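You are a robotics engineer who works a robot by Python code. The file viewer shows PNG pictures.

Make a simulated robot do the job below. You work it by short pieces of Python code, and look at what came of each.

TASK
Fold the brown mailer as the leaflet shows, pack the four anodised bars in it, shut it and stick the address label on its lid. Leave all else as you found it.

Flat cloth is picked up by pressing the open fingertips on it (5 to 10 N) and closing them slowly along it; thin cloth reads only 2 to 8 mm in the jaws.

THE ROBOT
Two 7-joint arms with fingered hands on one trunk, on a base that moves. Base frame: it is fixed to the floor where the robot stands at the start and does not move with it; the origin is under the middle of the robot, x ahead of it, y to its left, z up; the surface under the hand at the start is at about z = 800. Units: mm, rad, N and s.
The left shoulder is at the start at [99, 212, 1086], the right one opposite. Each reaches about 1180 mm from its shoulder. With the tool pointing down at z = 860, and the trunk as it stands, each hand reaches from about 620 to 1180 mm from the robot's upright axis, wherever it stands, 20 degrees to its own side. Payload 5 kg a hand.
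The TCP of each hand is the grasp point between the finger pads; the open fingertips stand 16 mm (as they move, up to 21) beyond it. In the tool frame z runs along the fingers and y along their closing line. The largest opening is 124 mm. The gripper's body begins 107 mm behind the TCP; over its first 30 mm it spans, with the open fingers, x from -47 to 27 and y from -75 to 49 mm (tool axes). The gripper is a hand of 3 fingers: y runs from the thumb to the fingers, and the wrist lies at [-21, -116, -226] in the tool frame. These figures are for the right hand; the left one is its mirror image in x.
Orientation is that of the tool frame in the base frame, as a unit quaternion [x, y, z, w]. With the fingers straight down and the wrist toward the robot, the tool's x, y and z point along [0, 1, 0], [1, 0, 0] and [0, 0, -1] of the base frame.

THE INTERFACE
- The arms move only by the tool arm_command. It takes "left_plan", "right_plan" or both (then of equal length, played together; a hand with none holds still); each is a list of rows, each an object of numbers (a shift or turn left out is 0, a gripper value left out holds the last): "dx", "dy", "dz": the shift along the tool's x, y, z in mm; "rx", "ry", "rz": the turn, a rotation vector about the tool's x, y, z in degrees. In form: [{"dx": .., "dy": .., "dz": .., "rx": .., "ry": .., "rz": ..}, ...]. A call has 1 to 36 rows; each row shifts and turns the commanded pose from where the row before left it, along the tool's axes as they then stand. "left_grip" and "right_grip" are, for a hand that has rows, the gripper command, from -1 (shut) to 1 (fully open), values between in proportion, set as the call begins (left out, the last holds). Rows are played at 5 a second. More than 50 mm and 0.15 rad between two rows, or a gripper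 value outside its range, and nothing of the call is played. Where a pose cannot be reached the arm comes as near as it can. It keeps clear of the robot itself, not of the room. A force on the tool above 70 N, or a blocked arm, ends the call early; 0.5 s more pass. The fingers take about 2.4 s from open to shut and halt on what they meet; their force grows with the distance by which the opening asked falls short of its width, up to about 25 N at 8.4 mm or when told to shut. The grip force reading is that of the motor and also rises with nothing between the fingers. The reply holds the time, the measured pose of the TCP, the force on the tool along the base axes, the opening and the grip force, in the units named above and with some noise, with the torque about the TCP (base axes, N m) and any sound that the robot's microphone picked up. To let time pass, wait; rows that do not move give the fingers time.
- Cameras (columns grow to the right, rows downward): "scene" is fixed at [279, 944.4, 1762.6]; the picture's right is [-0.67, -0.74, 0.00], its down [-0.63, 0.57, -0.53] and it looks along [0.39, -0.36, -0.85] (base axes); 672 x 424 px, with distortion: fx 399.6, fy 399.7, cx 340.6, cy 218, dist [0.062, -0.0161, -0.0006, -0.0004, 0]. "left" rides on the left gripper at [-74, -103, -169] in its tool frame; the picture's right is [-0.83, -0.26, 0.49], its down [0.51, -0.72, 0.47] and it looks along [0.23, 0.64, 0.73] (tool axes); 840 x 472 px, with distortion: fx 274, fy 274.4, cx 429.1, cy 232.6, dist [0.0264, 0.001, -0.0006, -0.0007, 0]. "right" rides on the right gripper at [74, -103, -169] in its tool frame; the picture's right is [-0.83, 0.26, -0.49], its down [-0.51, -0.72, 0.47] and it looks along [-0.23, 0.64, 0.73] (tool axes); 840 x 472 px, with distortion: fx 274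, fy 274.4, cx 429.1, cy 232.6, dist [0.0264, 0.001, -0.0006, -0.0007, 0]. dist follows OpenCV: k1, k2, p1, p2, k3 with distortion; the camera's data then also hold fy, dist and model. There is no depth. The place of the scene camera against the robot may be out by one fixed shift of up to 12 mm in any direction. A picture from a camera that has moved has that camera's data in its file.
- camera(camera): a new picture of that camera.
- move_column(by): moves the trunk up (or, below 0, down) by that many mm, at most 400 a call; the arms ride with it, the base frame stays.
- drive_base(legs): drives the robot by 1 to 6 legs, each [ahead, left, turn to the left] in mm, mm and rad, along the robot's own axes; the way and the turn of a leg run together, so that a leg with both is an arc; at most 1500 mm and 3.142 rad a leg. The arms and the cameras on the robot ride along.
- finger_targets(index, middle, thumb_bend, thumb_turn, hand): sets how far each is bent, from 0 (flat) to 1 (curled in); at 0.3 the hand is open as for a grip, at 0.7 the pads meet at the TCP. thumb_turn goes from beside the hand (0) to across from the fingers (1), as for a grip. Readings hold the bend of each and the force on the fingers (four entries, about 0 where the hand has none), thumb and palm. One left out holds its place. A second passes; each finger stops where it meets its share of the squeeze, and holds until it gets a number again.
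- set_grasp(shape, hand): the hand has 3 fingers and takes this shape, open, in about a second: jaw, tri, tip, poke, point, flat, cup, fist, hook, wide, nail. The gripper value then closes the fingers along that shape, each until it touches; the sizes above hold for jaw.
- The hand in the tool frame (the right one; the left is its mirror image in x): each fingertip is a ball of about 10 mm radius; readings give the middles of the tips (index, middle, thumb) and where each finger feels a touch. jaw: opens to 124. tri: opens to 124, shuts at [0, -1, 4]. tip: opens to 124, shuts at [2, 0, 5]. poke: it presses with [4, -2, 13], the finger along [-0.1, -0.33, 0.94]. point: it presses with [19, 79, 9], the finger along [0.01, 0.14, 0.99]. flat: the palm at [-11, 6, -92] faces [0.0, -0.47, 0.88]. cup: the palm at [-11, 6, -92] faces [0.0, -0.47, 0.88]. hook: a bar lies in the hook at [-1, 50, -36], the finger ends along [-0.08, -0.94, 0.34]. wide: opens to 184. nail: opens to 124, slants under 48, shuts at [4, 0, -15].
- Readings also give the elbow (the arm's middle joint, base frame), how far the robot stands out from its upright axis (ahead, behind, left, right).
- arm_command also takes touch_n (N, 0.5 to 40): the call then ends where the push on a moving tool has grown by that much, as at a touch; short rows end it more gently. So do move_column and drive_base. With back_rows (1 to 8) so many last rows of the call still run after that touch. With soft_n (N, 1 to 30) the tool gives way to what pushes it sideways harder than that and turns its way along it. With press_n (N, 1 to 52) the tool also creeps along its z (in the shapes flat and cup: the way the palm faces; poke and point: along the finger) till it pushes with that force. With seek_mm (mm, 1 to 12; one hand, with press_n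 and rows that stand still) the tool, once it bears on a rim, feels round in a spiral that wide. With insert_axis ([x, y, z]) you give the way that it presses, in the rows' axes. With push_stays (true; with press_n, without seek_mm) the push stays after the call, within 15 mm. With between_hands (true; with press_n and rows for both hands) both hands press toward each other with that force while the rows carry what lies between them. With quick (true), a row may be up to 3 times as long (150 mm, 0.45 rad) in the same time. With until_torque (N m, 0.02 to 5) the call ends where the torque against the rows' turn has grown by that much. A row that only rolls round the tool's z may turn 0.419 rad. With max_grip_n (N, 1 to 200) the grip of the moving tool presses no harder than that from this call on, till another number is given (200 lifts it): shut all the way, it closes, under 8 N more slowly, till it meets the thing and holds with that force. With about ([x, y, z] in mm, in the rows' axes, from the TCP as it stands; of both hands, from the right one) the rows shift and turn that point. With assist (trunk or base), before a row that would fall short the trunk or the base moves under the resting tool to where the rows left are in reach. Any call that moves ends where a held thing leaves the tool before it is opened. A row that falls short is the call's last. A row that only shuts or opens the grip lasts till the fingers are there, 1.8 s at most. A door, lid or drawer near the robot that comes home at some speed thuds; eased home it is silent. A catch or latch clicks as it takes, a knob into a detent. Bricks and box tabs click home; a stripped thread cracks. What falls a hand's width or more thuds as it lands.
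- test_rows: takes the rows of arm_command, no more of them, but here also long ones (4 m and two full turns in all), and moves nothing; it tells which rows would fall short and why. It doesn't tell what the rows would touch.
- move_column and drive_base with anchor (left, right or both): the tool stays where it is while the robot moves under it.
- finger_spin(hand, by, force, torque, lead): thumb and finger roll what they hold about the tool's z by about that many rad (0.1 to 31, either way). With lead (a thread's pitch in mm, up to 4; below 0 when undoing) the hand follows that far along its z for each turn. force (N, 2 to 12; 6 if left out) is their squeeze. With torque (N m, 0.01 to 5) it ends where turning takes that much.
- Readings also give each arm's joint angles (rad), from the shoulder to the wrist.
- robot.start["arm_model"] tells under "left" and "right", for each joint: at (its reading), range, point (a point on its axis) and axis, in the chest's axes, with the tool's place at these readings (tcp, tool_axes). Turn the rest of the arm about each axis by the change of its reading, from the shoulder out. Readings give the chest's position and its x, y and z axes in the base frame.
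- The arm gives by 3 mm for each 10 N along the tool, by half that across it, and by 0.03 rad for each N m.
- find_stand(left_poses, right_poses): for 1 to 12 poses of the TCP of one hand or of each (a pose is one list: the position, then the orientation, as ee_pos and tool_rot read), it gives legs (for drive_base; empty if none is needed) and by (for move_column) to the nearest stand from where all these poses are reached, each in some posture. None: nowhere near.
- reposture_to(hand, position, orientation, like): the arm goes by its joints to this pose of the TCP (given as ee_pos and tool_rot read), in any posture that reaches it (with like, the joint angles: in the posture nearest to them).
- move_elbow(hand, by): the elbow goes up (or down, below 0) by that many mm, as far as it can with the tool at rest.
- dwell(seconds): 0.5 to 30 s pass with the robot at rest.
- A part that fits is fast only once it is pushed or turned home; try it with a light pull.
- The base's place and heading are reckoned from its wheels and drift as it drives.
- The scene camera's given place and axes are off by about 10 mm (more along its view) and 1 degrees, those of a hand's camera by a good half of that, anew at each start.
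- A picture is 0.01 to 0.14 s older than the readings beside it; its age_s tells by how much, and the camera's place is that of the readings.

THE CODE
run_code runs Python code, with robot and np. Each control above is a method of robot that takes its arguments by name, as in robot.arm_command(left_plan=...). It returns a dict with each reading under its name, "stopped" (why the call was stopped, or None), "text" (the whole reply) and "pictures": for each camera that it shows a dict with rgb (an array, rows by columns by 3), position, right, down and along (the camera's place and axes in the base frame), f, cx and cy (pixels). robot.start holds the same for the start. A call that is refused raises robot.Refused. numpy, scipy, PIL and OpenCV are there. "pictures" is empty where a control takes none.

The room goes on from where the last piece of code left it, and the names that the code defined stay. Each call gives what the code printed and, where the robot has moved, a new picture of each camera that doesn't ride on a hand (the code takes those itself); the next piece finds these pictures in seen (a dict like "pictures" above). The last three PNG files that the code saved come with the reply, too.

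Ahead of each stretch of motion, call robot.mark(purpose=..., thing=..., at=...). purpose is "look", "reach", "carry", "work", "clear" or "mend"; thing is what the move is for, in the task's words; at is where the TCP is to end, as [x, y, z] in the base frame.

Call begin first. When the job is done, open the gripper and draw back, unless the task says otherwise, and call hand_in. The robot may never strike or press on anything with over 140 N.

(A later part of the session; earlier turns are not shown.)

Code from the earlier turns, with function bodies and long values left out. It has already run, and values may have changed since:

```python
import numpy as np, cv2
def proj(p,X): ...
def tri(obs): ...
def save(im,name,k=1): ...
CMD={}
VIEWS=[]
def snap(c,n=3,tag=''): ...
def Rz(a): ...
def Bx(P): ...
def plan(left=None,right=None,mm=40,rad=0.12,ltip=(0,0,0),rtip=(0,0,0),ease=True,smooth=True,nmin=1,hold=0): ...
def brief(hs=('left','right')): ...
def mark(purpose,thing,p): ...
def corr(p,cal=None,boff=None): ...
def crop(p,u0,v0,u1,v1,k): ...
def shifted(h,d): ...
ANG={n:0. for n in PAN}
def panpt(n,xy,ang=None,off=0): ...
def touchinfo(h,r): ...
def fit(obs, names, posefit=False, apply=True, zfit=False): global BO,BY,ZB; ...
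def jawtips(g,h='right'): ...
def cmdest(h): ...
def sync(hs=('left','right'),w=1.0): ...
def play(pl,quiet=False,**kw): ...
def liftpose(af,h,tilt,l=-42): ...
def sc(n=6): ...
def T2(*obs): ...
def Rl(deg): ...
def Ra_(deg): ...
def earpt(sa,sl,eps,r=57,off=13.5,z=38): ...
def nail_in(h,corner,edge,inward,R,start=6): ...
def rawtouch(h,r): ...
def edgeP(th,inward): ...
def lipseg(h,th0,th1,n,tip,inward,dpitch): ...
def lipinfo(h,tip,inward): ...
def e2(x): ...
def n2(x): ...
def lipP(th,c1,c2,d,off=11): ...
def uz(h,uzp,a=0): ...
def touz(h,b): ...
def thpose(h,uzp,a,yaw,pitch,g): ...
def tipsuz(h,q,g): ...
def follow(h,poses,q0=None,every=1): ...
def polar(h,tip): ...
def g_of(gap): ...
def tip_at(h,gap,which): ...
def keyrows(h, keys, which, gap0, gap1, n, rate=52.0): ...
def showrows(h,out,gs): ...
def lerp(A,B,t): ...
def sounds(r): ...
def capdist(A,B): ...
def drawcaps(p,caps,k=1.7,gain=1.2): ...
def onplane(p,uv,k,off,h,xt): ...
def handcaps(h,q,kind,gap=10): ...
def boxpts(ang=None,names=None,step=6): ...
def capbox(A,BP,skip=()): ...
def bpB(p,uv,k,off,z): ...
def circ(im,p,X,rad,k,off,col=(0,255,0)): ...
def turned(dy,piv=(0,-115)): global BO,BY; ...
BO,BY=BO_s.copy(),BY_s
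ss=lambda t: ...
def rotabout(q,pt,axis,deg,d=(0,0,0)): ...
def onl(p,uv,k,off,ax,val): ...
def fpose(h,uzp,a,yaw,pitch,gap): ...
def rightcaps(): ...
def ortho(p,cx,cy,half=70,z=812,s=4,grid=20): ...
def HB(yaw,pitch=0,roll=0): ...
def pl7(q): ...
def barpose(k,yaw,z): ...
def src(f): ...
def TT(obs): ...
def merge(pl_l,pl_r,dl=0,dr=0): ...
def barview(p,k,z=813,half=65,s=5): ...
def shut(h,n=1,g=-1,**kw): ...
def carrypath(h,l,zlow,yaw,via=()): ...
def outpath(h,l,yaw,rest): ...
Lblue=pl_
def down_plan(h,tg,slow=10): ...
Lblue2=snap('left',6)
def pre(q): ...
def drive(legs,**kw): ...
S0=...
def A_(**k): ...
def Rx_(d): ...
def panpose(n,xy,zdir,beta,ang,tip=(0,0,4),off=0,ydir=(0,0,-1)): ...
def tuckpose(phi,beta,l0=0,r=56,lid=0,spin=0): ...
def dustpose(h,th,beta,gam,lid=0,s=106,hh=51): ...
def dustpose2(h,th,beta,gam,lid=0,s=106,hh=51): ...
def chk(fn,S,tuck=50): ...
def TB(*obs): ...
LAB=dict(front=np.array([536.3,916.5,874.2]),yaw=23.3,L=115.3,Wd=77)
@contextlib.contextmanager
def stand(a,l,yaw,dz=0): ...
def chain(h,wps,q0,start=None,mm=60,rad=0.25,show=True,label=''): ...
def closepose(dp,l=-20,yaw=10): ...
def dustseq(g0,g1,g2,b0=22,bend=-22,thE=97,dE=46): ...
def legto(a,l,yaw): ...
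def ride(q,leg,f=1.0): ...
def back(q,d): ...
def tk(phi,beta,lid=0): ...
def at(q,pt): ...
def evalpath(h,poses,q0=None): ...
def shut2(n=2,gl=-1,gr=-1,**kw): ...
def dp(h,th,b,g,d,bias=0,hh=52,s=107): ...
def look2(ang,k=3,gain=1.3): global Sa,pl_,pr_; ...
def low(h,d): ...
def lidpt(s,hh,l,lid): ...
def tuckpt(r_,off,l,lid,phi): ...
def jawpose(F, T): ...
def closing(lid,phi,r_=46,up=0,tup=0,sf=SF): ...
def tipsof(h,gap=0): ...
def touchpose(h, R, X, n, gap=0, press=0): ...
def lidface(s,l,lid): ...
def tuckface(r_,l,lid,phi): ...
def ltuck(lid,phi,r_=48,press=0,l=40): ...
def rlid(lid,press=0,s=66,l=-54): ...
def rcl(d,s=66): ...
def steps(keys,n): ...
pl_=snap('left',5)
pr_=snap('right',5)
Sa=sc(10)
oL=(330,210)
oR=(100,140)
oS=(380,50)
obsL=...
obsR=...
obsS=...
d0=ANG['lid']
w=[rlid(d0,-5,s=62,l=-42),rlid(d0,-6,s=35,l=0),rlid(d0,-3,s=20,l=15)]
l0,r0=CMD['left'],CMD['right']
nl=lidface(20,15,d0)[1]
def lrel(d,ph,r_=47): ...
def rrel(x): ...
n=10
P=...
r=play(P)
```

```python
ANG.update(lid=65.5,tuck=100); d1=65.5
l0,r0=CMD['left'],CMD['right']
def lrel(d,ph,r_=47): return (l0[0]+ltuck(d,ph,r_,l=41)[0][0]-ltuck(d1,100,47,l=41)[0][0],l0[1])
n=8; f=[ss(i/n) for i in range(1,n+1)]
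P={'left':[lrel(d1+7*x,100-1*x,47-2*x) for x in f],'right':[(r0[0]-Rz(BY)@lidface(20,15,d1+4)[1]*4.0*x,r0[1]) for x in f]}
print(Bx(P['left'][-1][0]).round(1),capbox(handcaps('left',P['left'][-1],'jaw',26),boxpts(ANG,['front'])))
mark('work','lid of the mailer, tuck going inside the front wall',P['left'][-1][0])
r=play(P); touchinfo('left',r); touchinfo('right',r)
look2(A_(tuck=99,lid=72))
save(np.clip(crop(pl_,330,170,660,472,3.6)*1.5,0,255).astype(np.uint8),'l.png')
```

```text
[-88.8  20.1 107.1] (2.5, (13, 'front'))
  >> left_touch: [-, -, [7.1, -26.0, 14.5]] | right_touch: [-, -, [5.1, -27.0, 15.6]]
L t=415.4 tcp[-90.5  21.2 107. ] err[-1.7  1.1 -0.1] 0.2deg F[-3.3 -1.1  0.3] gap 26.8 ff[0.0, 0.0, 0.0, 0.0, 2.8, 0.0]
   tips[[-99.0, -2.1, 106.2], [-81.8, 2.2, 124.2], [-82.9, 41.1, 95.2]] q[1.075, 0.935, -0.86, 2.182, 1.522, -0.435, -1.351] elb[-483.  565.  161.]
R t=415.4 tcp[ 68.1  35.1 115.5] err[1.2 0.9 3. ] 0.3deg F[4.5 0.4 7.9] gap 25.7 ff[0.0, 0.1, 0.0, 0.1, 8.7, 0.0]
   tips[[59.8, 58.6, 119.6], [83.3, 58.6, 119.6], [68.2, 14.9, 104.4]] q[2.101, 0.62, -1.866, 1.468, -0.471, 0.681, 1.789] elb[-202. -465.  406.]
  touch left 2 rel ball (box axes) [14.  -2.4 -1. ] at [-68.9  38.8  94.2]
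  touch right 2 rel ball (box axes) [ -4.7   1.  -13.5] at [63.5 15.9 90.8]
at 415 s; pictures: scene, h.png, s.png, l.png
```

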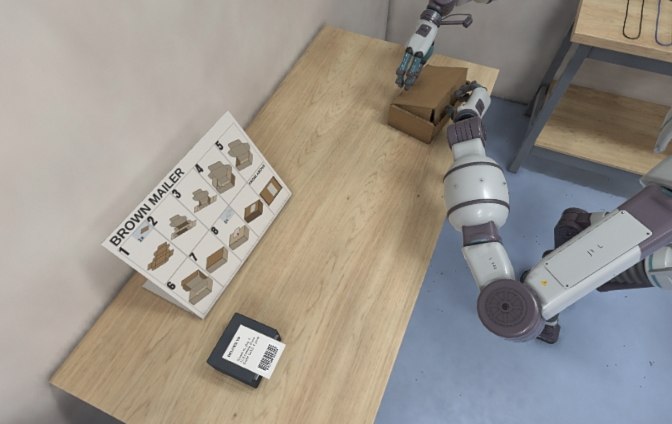

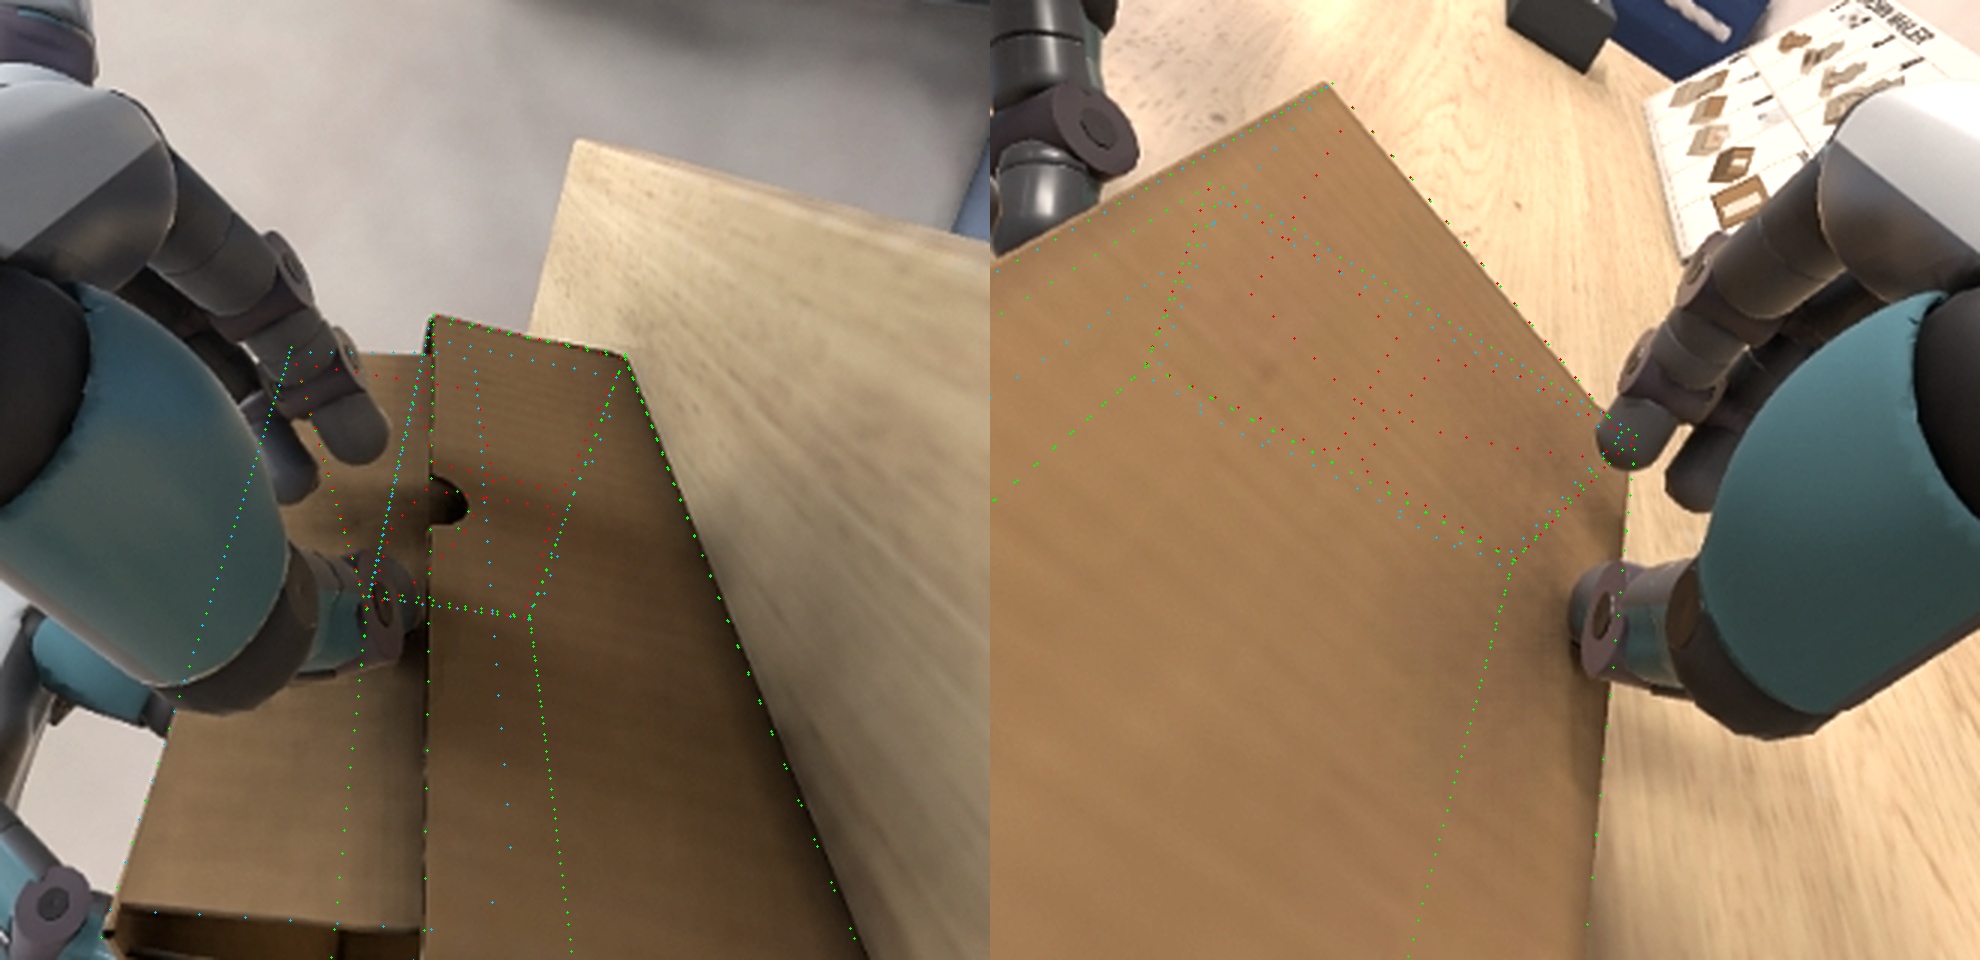

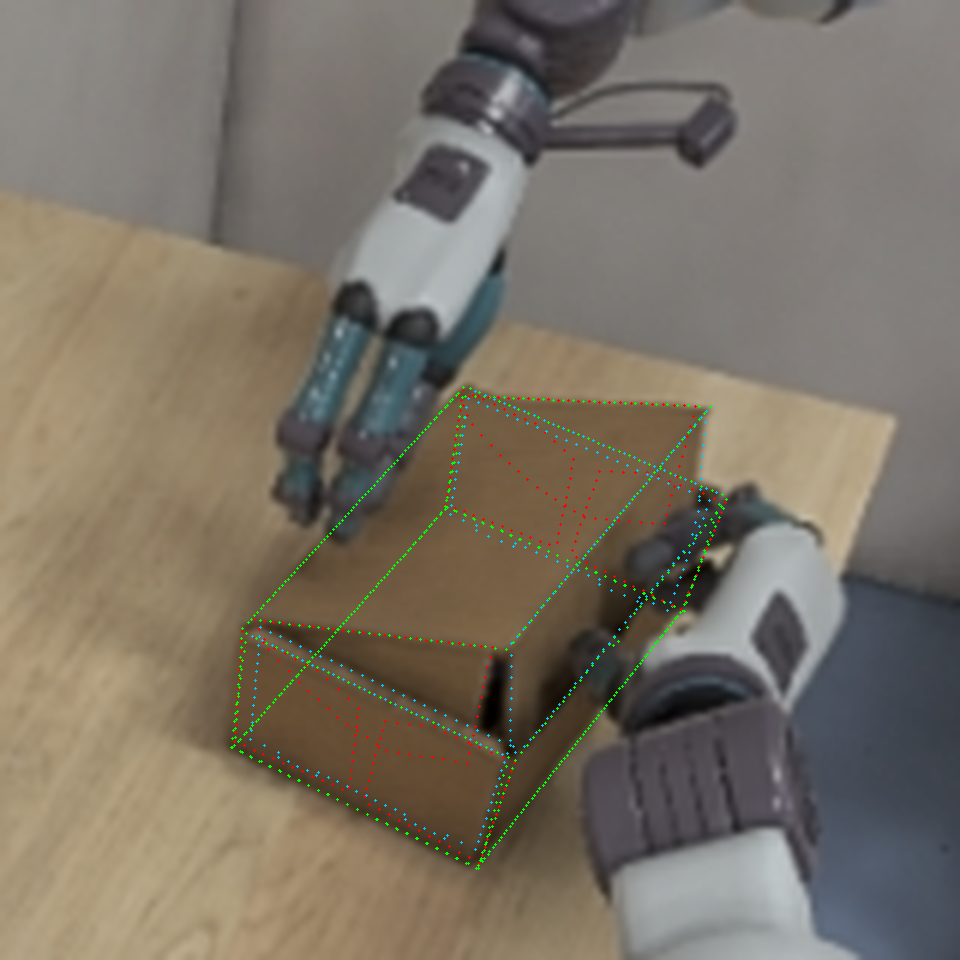

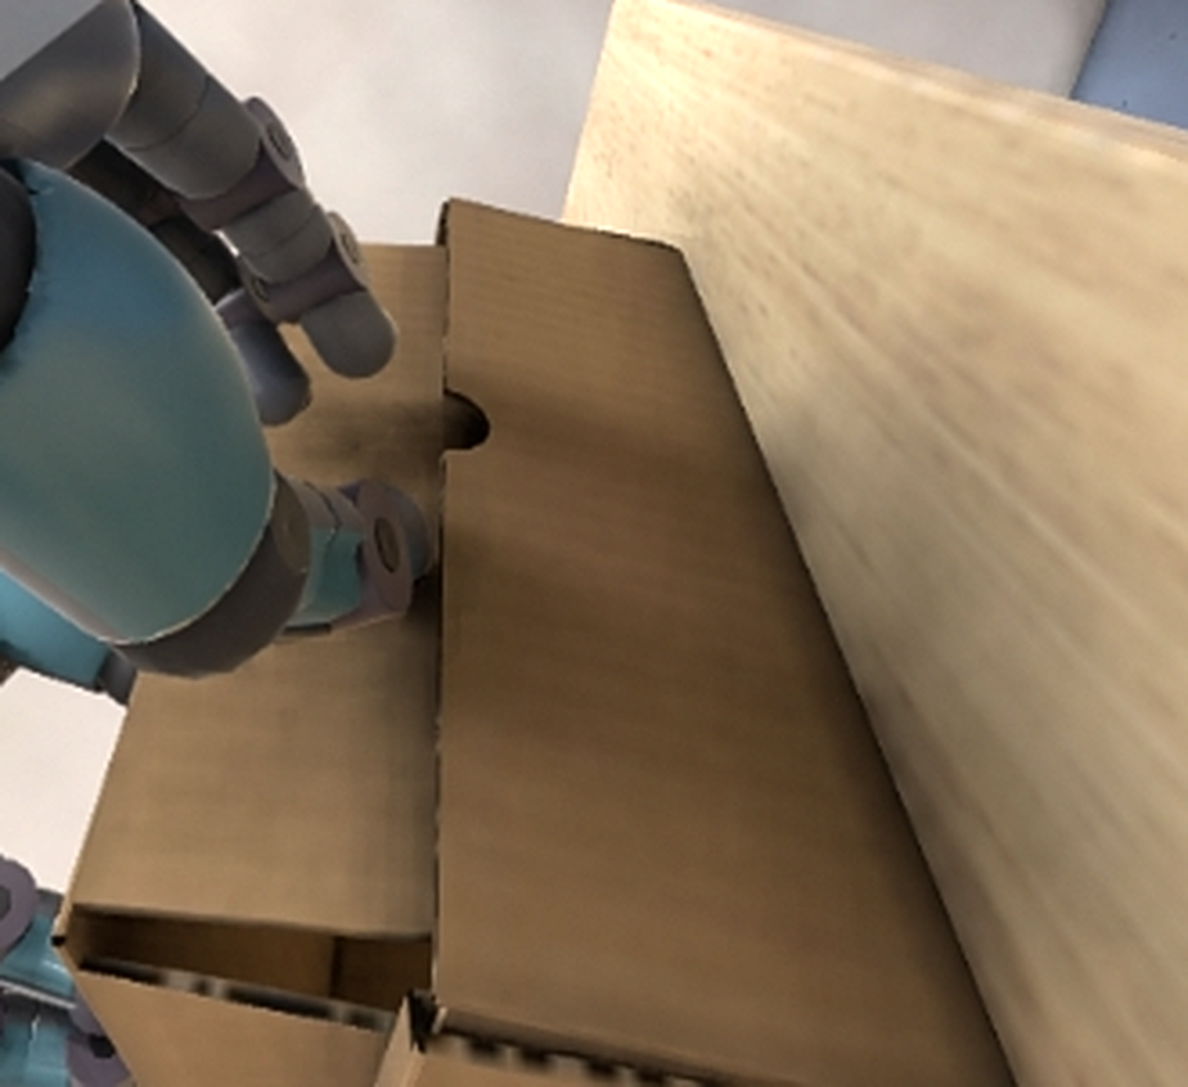

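```python
ANG.update(lid=72,tuck=98)
l0,r0=CMD['left'],CMD['right']
def rl(d,press=0,s=112,l=5): return rlid(d,press,s=s,l=l)
Ra=plan(right=[(r0[0]+Rz(BY)@np.array([0,0,7.]),r0[1]),rl(72,-6,s=70,l=10),rl(72,-3)],mm=26,nmin=5)['right']
Rb=[rl(72+(91-72)*ss(i/9),-1.5 if i==1 else 0) for i in range(1,10)]
La=plan(left=[shifted('left',(-14,6,3)),shifted('left',(-40,70,30))],mm=16,nmin=6)['left']
R=Ra+Rb; L=[l0]*(len(Ra)-2)+La; n=max(len(R),len(L)); P={'left':L+[L[-1]]*(n-len(L)),'right':R+[R[-1]]*(n-len(R))}
for a,b in zip(P['left'],P['right']): print(Bx(a[0]).round(),Bx(b[0]).round(),capdist(handcaps('left',a,'jaw',26),handcaps('right',b,'jaw',26))[0])
print(follow('left',La,every=9).round(2))
```

```text
[-89.  21. 107.] [ 66.  35. 123.] 121.2
[-89.  21. 107.] [ 51.  33. 132.] 109.0
[-89.  21. 107.] [ 30.  31. 138.] 90.2
[-89.  21. 107.] [  9.  28. 145.] 69.8
[-95.  23. 108.] [ -8.  26. 150.] 59.1
[-105.   28.  111.] [-18.  25. 152.] 59.2
[-115.   37.  115.] [-19.  25. 150.] 67.7
[-122.   49.  120.] [-21.  25. 145.] 67.3
[-127.   61.  125.] [-23.  25. 141.] 66.9
[-129.   74.  130.] [-25.  25. 136.] 66.7
[-130.   85.  135.] [-27.  25. 130.] 64.7
[-129.   91.  137.] [-29.  25. 124.] 63.8
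[-129.   91.  137.] [-30.  25. 119.] 62.8
[-129.   91.  137.] [-31.  25. 116.] 62.2
[-129.   91.  137.] [-31.  25. 115.] 62.0
   0 [ 1.07  0.95 -0.86  2.19  1.52 -0.43 -1.35] err 0.0 margin 0.32 elbow [-487.  568.  163.] wrist [-207.  228.  209.]
   7 [ 0.95  1.13 -0.71  2.27  1.82 -0.42 -1.57] err 0.0 margin 0.24 elbow [-547.  615.  215.] wrist [-241.  296.  238.]
[ 0.95  1.13 -0.71  2.27  1.82 -0.42 -1.57]
at 415 s; pictures: none, as the robot has not moved
```

```python
def labdir(): a=np.radians(LAB['yaw']); return np.array([np.cos(a),np.sin(a),0])
def labpose(inset=14,dz=0,pitch=60):
    R=HB(LAB['yaw'],pitch); return (LAB['front']+labdir()*inset+np.array([0,0,dz])-R[:,2]*4,R)
preLab=labpose(-45,12); print(Bx(preLab[0]).round(),Bx(labpose()[0]).round())
for name,mids in {'a':[(0.0,(-130,110,135)),(0.1,(-140,400,150)),(0.6,(-165,720,135))],'b':[(0.0,(-130,110,135)),(0.4,(-140,400,150)),(0.9,(-165,720,135))],'c':[(0.0,(-130,110,135)),(0.0,(-120,450,150)),(0.2,(-150,720,135))]}.items():
    Lw=[shifted('left',(-14,6,3))]+[at(lerp(l0,preLab,f),p) for f,p in mids]+[preLab]
    pll=plan(left=Lw,mm=42,rad=0.13); w,e,dq,Q=evalpath('left',pll['left']+[labpose()])
    print(name,len(pll['left']),round(w,2),round(e,1),round(dq,2))
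    for i in list(range(0,len(Q),4))+[-1]: print('   ',Q[i][0].round(2),Q[i][1].round())
```

```text
[-182.  905.   88.] [-125.  918.   76.]
a 24 0.1 0.0 0.2
    [ 1.05  0.97 -0.85  2.22  1.52 -0.42 -1.34] [-496.  576.  170.]
    [ 0.61  1.22 -0.34  2.23  2.19 -0.5  -1.92] [-618.  634.  235.]
    [ 0.14  1.14  0.28  2.04  2.43 -0.83 -2.12] [-705.  624.  218.]
    [ 0.03  0.99  0.55  1.8   2.54 -0.97 -2.12] [-755.  593.  177.]
    [ 0.02  0.9   0.68  1.57  2.64 -0.92 -2.03] [-772.  572.  150.]
    [ 0.07  0.87  0.71  1.38  2.72 -0.69 -1.9 ] [-765.  563.  135.]
    [ 0.32  0.91  0.55  1.14  2.74 -0.53 -1.86] [-690.  574.  128.]
    [ 0.32  0.91  0.55  1.14  2.74 -0.53 -1.86] [-690.  574.  128.]
b 24 0.21 0.0 0.24
    [ 1.05  0.97 -0.85  2.22  1.52 -0.42 -1.34] [-495.  575.  169.]
    [ 0.53  1.19 -0.3   2.26  2.16 -0.41 -1.88] [-630.  630.  224.]
    [ 0.03  0.96  0.35  2.16  2.36 -0.53 -1.97] [-759.  582.  159.]
    [-0.05  0.79  0.59  2.02  2.48 -0.53 -1.9 ] [-811.  534.  120.]
    [-0.05  0.74  0.7   1.85  2.56 -0.39 -1.78] [-821.  520.  110.]
    [ 0.04  0.8   0.74  1.54  2.63 -0.42 -1.73] [-786.  540.  114.]
    [ 0.35  0.88  0.58  1.14  2.64 -0.54 -1.79] [-684.  567.  117.]
    [ 0.35  0.88  0.58  1.14  2.64 -0.54 -1.79] [-684.  567.  117.]
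c 29 0.0 0.0 0.2
    [ 1.05  0.97 -0.85  2.22  1.52 -0.42 -1.34] [-496.  576.  170.]
    [ 0.66  1.21 -0.37  2.21  2.19 -0.55 -1.93] [-609.  634.  236.]
    [ 0.29  1.23  0.12  1.97  2.48 -0.9  -2.2 ] [-668.  640.  251.]
    [ 0.22  1.2   0.31  1.64  2.57 -1.21 -2.3 ] [-682.  637.  244.]
    [ 0.29  1.19  0.33  1.24  2.67 -1.43 -2.35] [-672.  636.  240.]
    [ 0.26  1.12  0.44  1.06  2.78 -1.31 -2.23] [-687.  623.  210.]
    [ 0.15  1.    0.59  1.13  2.86 -0.92 -2.06] [-726.  598.  173.]
    [ 0.09  0.9   0.67  1.28  2.86 -0.5  -1.89] [-756.  570.  141.]
    [ 0.29  0.93  0.52  1.14  2.84 -0.52 -1.92] [-695.  581.  138.]
at 415 s; pictures: none, as the robot has not moved
```

```python
mark('work','lid of the mailer, pressing it shut',P['right'][-1][0])
r=play(P); touchinfo('right',r)
look2(A_(tuck=88,lid=91))
save(np.clip(pl_['rgb']*1.3,0,255).astype(np.uint8),'l.png',1.7)
```

```text
>> right_touch: [-, -, [4.6, -28.2, 15.1]]
L t=419.0 tcp[-128.6   91.4  137.1] err[0.7 0.7 0.2] 0.1deg F[ 0.   0.  -0.3] gap 24.9 ff[0.0, 0.0, 0.0, 0.1, 0.0, 0.1]
   tips[[-137.2, 68.1, 136.4], [-120.0, 72.3, 154.3], [-119.1, 111.5, 126.0]] q[0.965, 1.134, -0.726, 2.274, 1.829, -0.414, -1.578] elb[-544.  617.  219.]
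R t=419.0 tcp[-30.9  25.  114.1] err[ 0.  -0.1 -0.6] 0.5deg F[0.9 0.7 2.8] gap 25.8 ff[0.1, 0.0, 0.0, 0.0, 2.2, 0.0]
   tips[[-39.1, 48.5, 118.4], [-15.6, 48.6, 118.0], [-30.6, 4.4, 101.2]] q[2.162, 0.745, -1.948, 1.778, -0.538, 0.511, 1.881] elb[-237. -516.  423.]
  touch right 2 rel ball (box axes) [ -4.7   0.2 -11.7] at [-35.3   4.5  89.5]
at 419 s; pictures: scene, h.png, s.png, l.png
```

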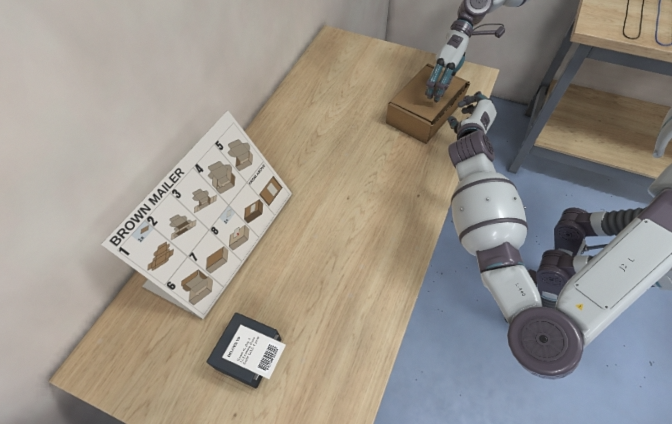

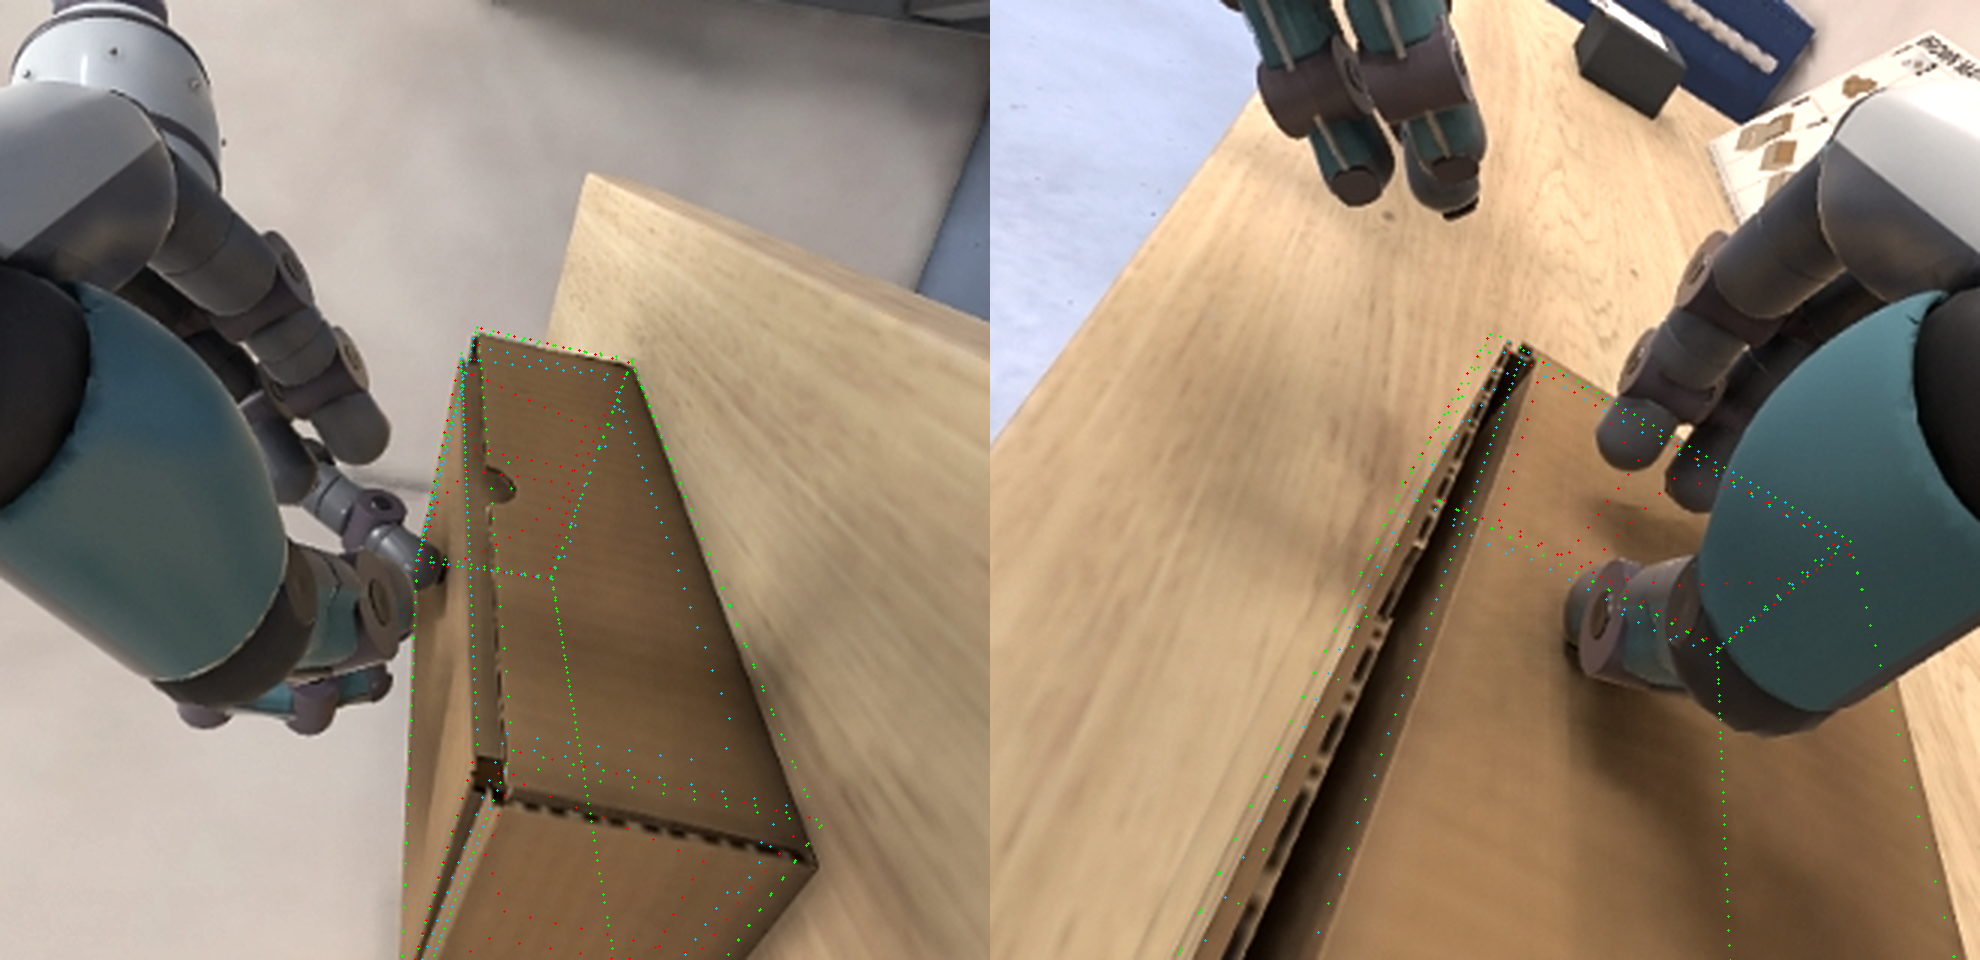

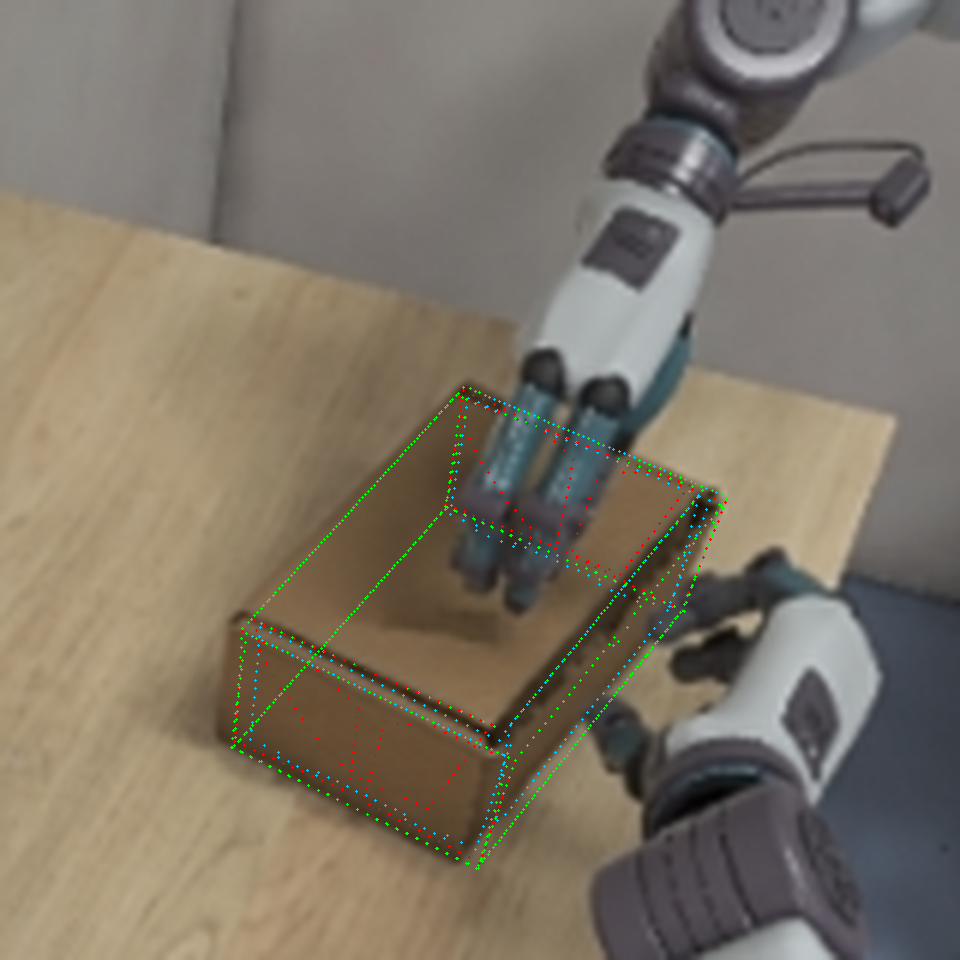

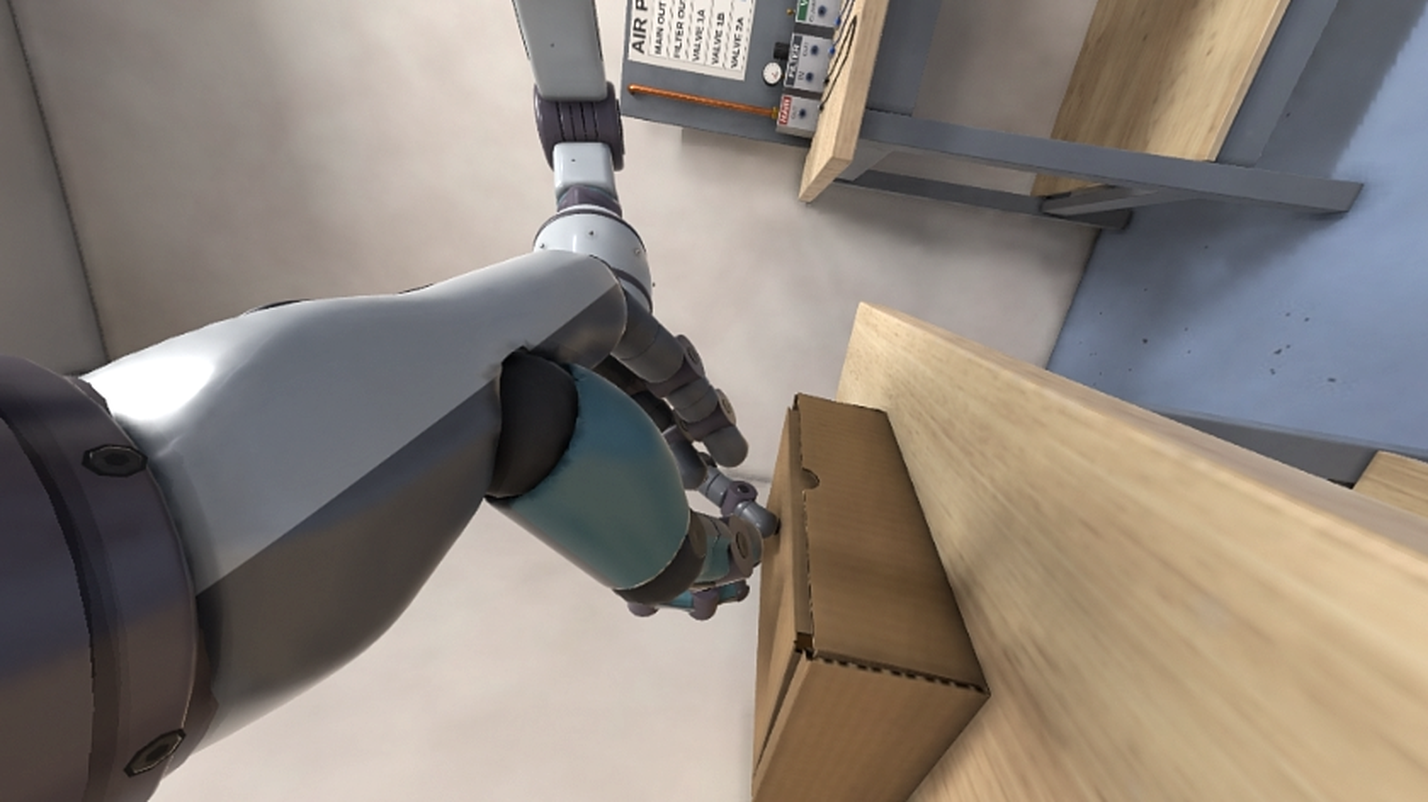

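```python
r=play(plan(right=[shifted('right',(0,0,-9))],mm=1.8,ease=False,hold=2),touch_n=9); touchinfo('right',r)
pl_=snap('left',4); pr_=snap('right',4); Sa=sc(8)
save(np.clip(crop(pl_,410,210,620,472,4)*1.5,0,255).astype(np.uint8),'l.png')
save(np.clip(crop(pr_,200,180,560,472,3.6)*1.3,0,255).astype(np.uint8),'r.png')
save(np.clip(crop(Sa,380,50,490,150,10)*1.5,0,255).astype(np.uint8),'s.png')
```

```text
>> left_mean force: [0.31, 0.1, -0.34] | right_mean force: [0.45, -0.34, 3.64] | right_touch: [-, -, [4.6, -27.7, 16.2]]
R t=420.8 tcp[-31.5  25.8 105.6] err[-0.6  0.7  0.6] 0.4deg F[-1.   0.7  2.5] gap 26.8 ff[0.0, 0.0, 0.0, 0.0, 3.4, 0.0]
   tips[[-39.7, 49.3, 109.9], [-16.2, 49.3, 109.4], [-31.0, 4.4, 93.7]] q[2.149, 0.744, -1.948, 1.775, -0.539, 0.506, 1.873] elb[-237. -516.  417.]
  touch right 2 rel ball (box axes) [ -5.    1.7 -13.5] at [-36.1   6.1  80.2]
at 421 s; pictures: scene, l.png, r.png, s.png
```

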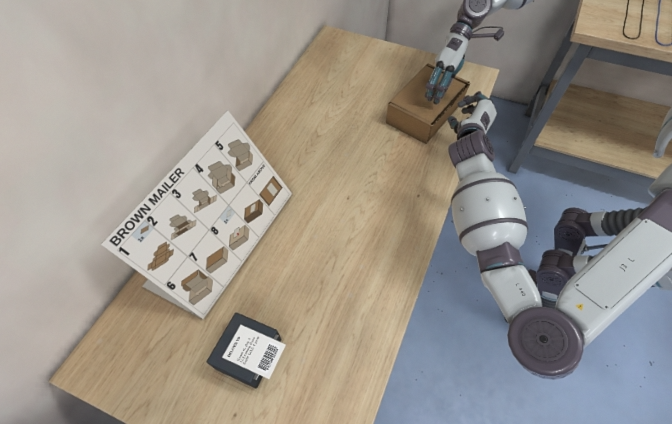

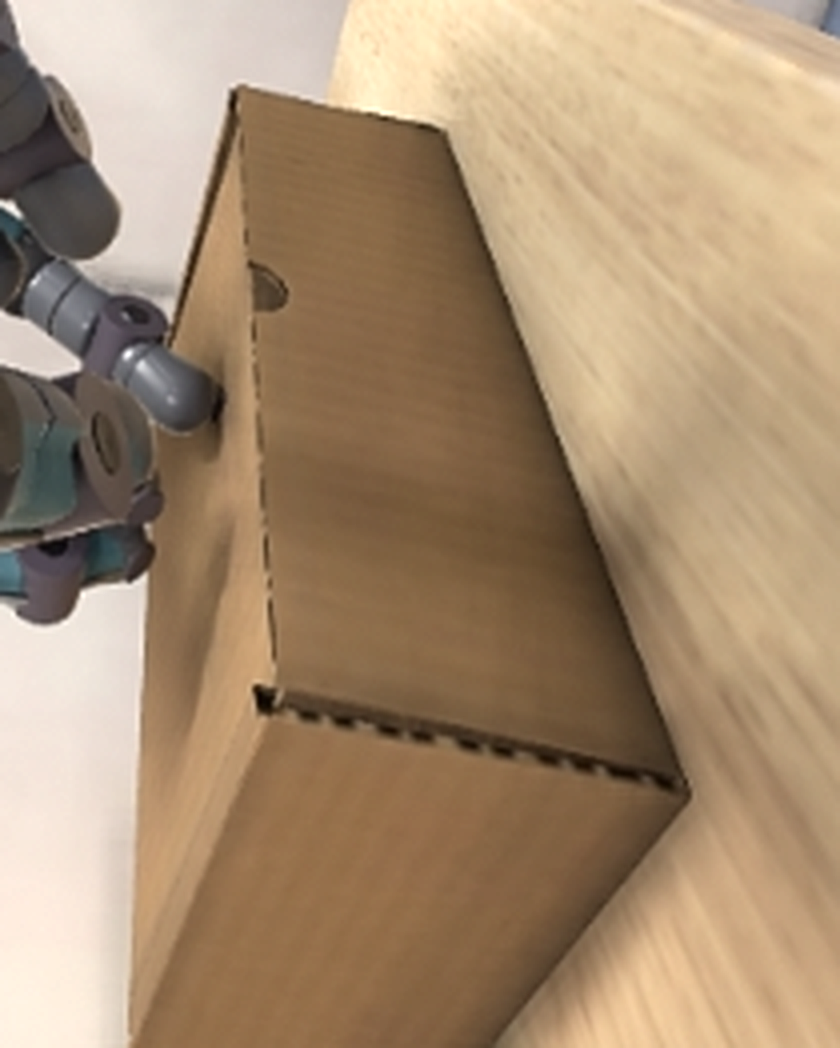

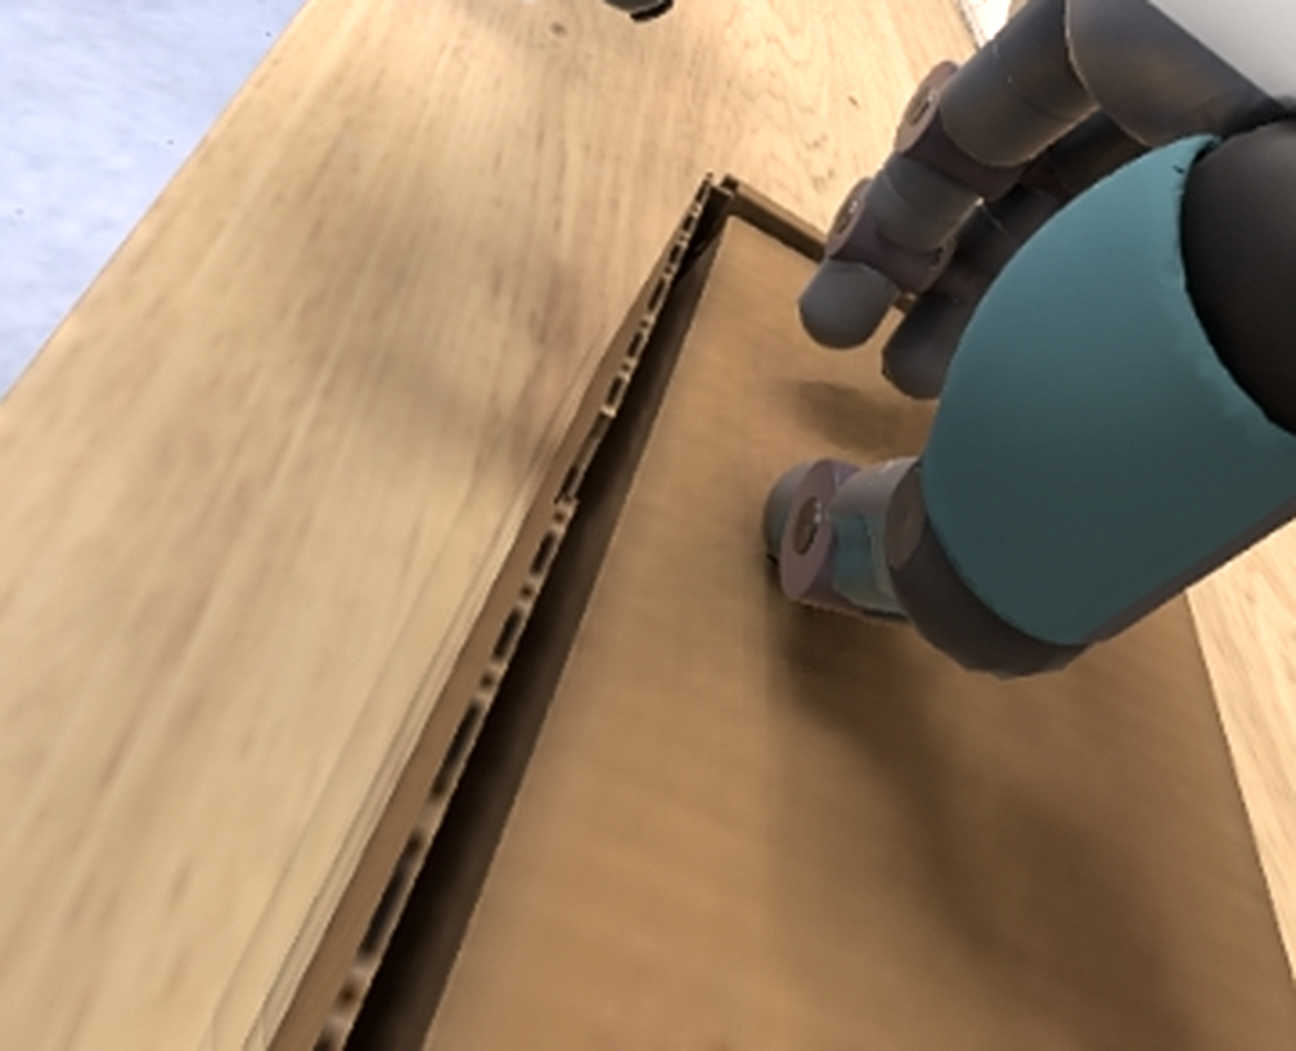

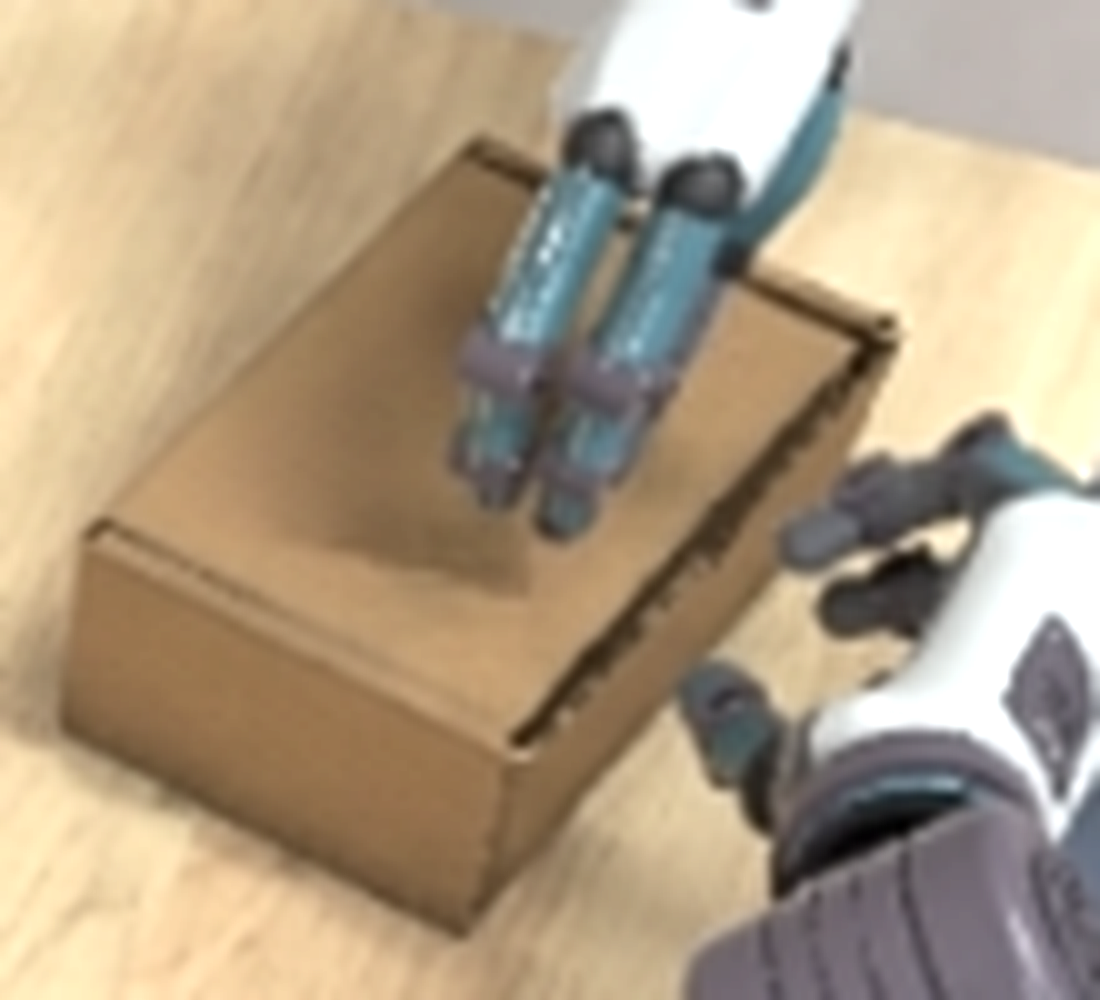

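```python
def T3(*obs):
    X,res=tri([(corr(p),np.array(uv)/k-0.5) for p,uv,k in obs]); return X,np.round(res,1).tolist()
S0b=S0
pts=[T3((Lblue,(1128,438),2),(Lblue2,(1107,353),2)),T3((Lblue,(1371,430),2),(Lblue2,(1410,314),2)),T3((Lblue,(963,443),2),(Lblue2,(918,375),2)),T3((Lblue,(901,186),2),(Lblue2,(829,36),2)),T3((Lblue,(768,231),2),(Lblue2,(682,117),2)),T3((Lblue,(1398,343),2),(Lblue2,(1451,186),2)),T3((Lblue,(1279,348),2),(Lblue2,(1293,211),2)),T3((Lblue,(1374,237),2),(Lblue2,(1425,31),2))]
for X,res in pts: print(X.round(1),res)
Xs=np.array([X for X,_ in pts]); c=Xs.mean(0); u=(Xs[1]-Xs[2]); u[2]=0; u/=np.linalg.norm(u)
nrm=np.linalg.svd(Xs-c)[2][2]; v=np.cross(nrm,u); v/=np.linalg.norm(v); v*=np.sign(v[2]); print(u,v)
def rect(p,x0,x1,y0,y1,s=5):
    xs=x0+np.arange(int((x1-x0)*s))/s; ys=y1-np.arange(int((y1-y0)*s))/s; XX,YY=np.meshgrid(xs,ys)
    uv=proj(corr(p),Xs[0]+XX.reshape(-1,1)*u+YY.reshape(-1,1)*v).astype(np.float32).reshape(*XX.shape,2)
    return cv2.remap(np.ascontiguousarray(p['rgb']),uv[...,0],uv[...,1],cv2.INTER_CUBIC)
cand=[]
tgt=Xs[0]+u*125+v*55
for i,p in enumerate(VIEWS):
    d=tgt-p['position']
    if d@p['along']>0:
        uv=proj(p,tgt[None])[0]
        if 10<uv[0]<830 and 10<uv[1]<462: cand.append((round(np.linalg.norm(d)/abs(d@nrm)*np.linalg.norm(d)),i,p['cam'],uv.round().tolist()))
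print(sorted(cand)[:12])
Sa2=sc(12)
save(np.vstack([rect(Lblue,-5,175,10,100,8),rect(Sa2,-5,175,10,100,8)]),'lf.png')
```

```text
[849.3 751.5 804.6] [[-0.4, 0.1], [0.5, -0.1]]
[874.7 672.9 808.5] [[-0.4, -0.0], [0.6, 0.0]]
[821.4 829.9 805. ] [[-0.4, 0.3], [0.4, -0.3]]
[882.1 849.2 922.1] [[-0.2, 0.2], [0.3, -0.1]]
[853.2 922.4 923.3] [[-0.5, 0.4], [0.5, -0.4]]
[891.8 674.8 838. ] [[-0.5, -0.0], [0.8, -0.1]]
[882.9 705.4 839.8] [[-0.5, 0.0], [0.6, -0.1]]
[906.9 689.7 870.1] [[-0.6, 0.1], [0.9, -0.2]]
[ 0.32127873 -0.94698468  0.        ] [0.44477694 0.15089724 0.88283832]
[(309, 163, 'left', [802.0, 124.0]), (544, 160, 'left', [166.0, 280.0]), (546, 12, 'left', [300.0, 319.0]), (553, 154, 'left', [222.0, 294.0]), (553, 159, 'left', [222.0, 294.0]), (676, 1, 'left', [398.0, 198.0]), (689, 3, 'left', [453.0, 148.0]), (704, 8, 'left', [310.0, 362.0]), (783, 4, 'right', [220.0, 39.0]), (798, 5, 'left', [472.0, 182.0]), (886, 6, 'right', [224.0, 105.0]), (886, 7, 'right', [225.0, 106.0])]
at 421 s; pictures: lf.png
```

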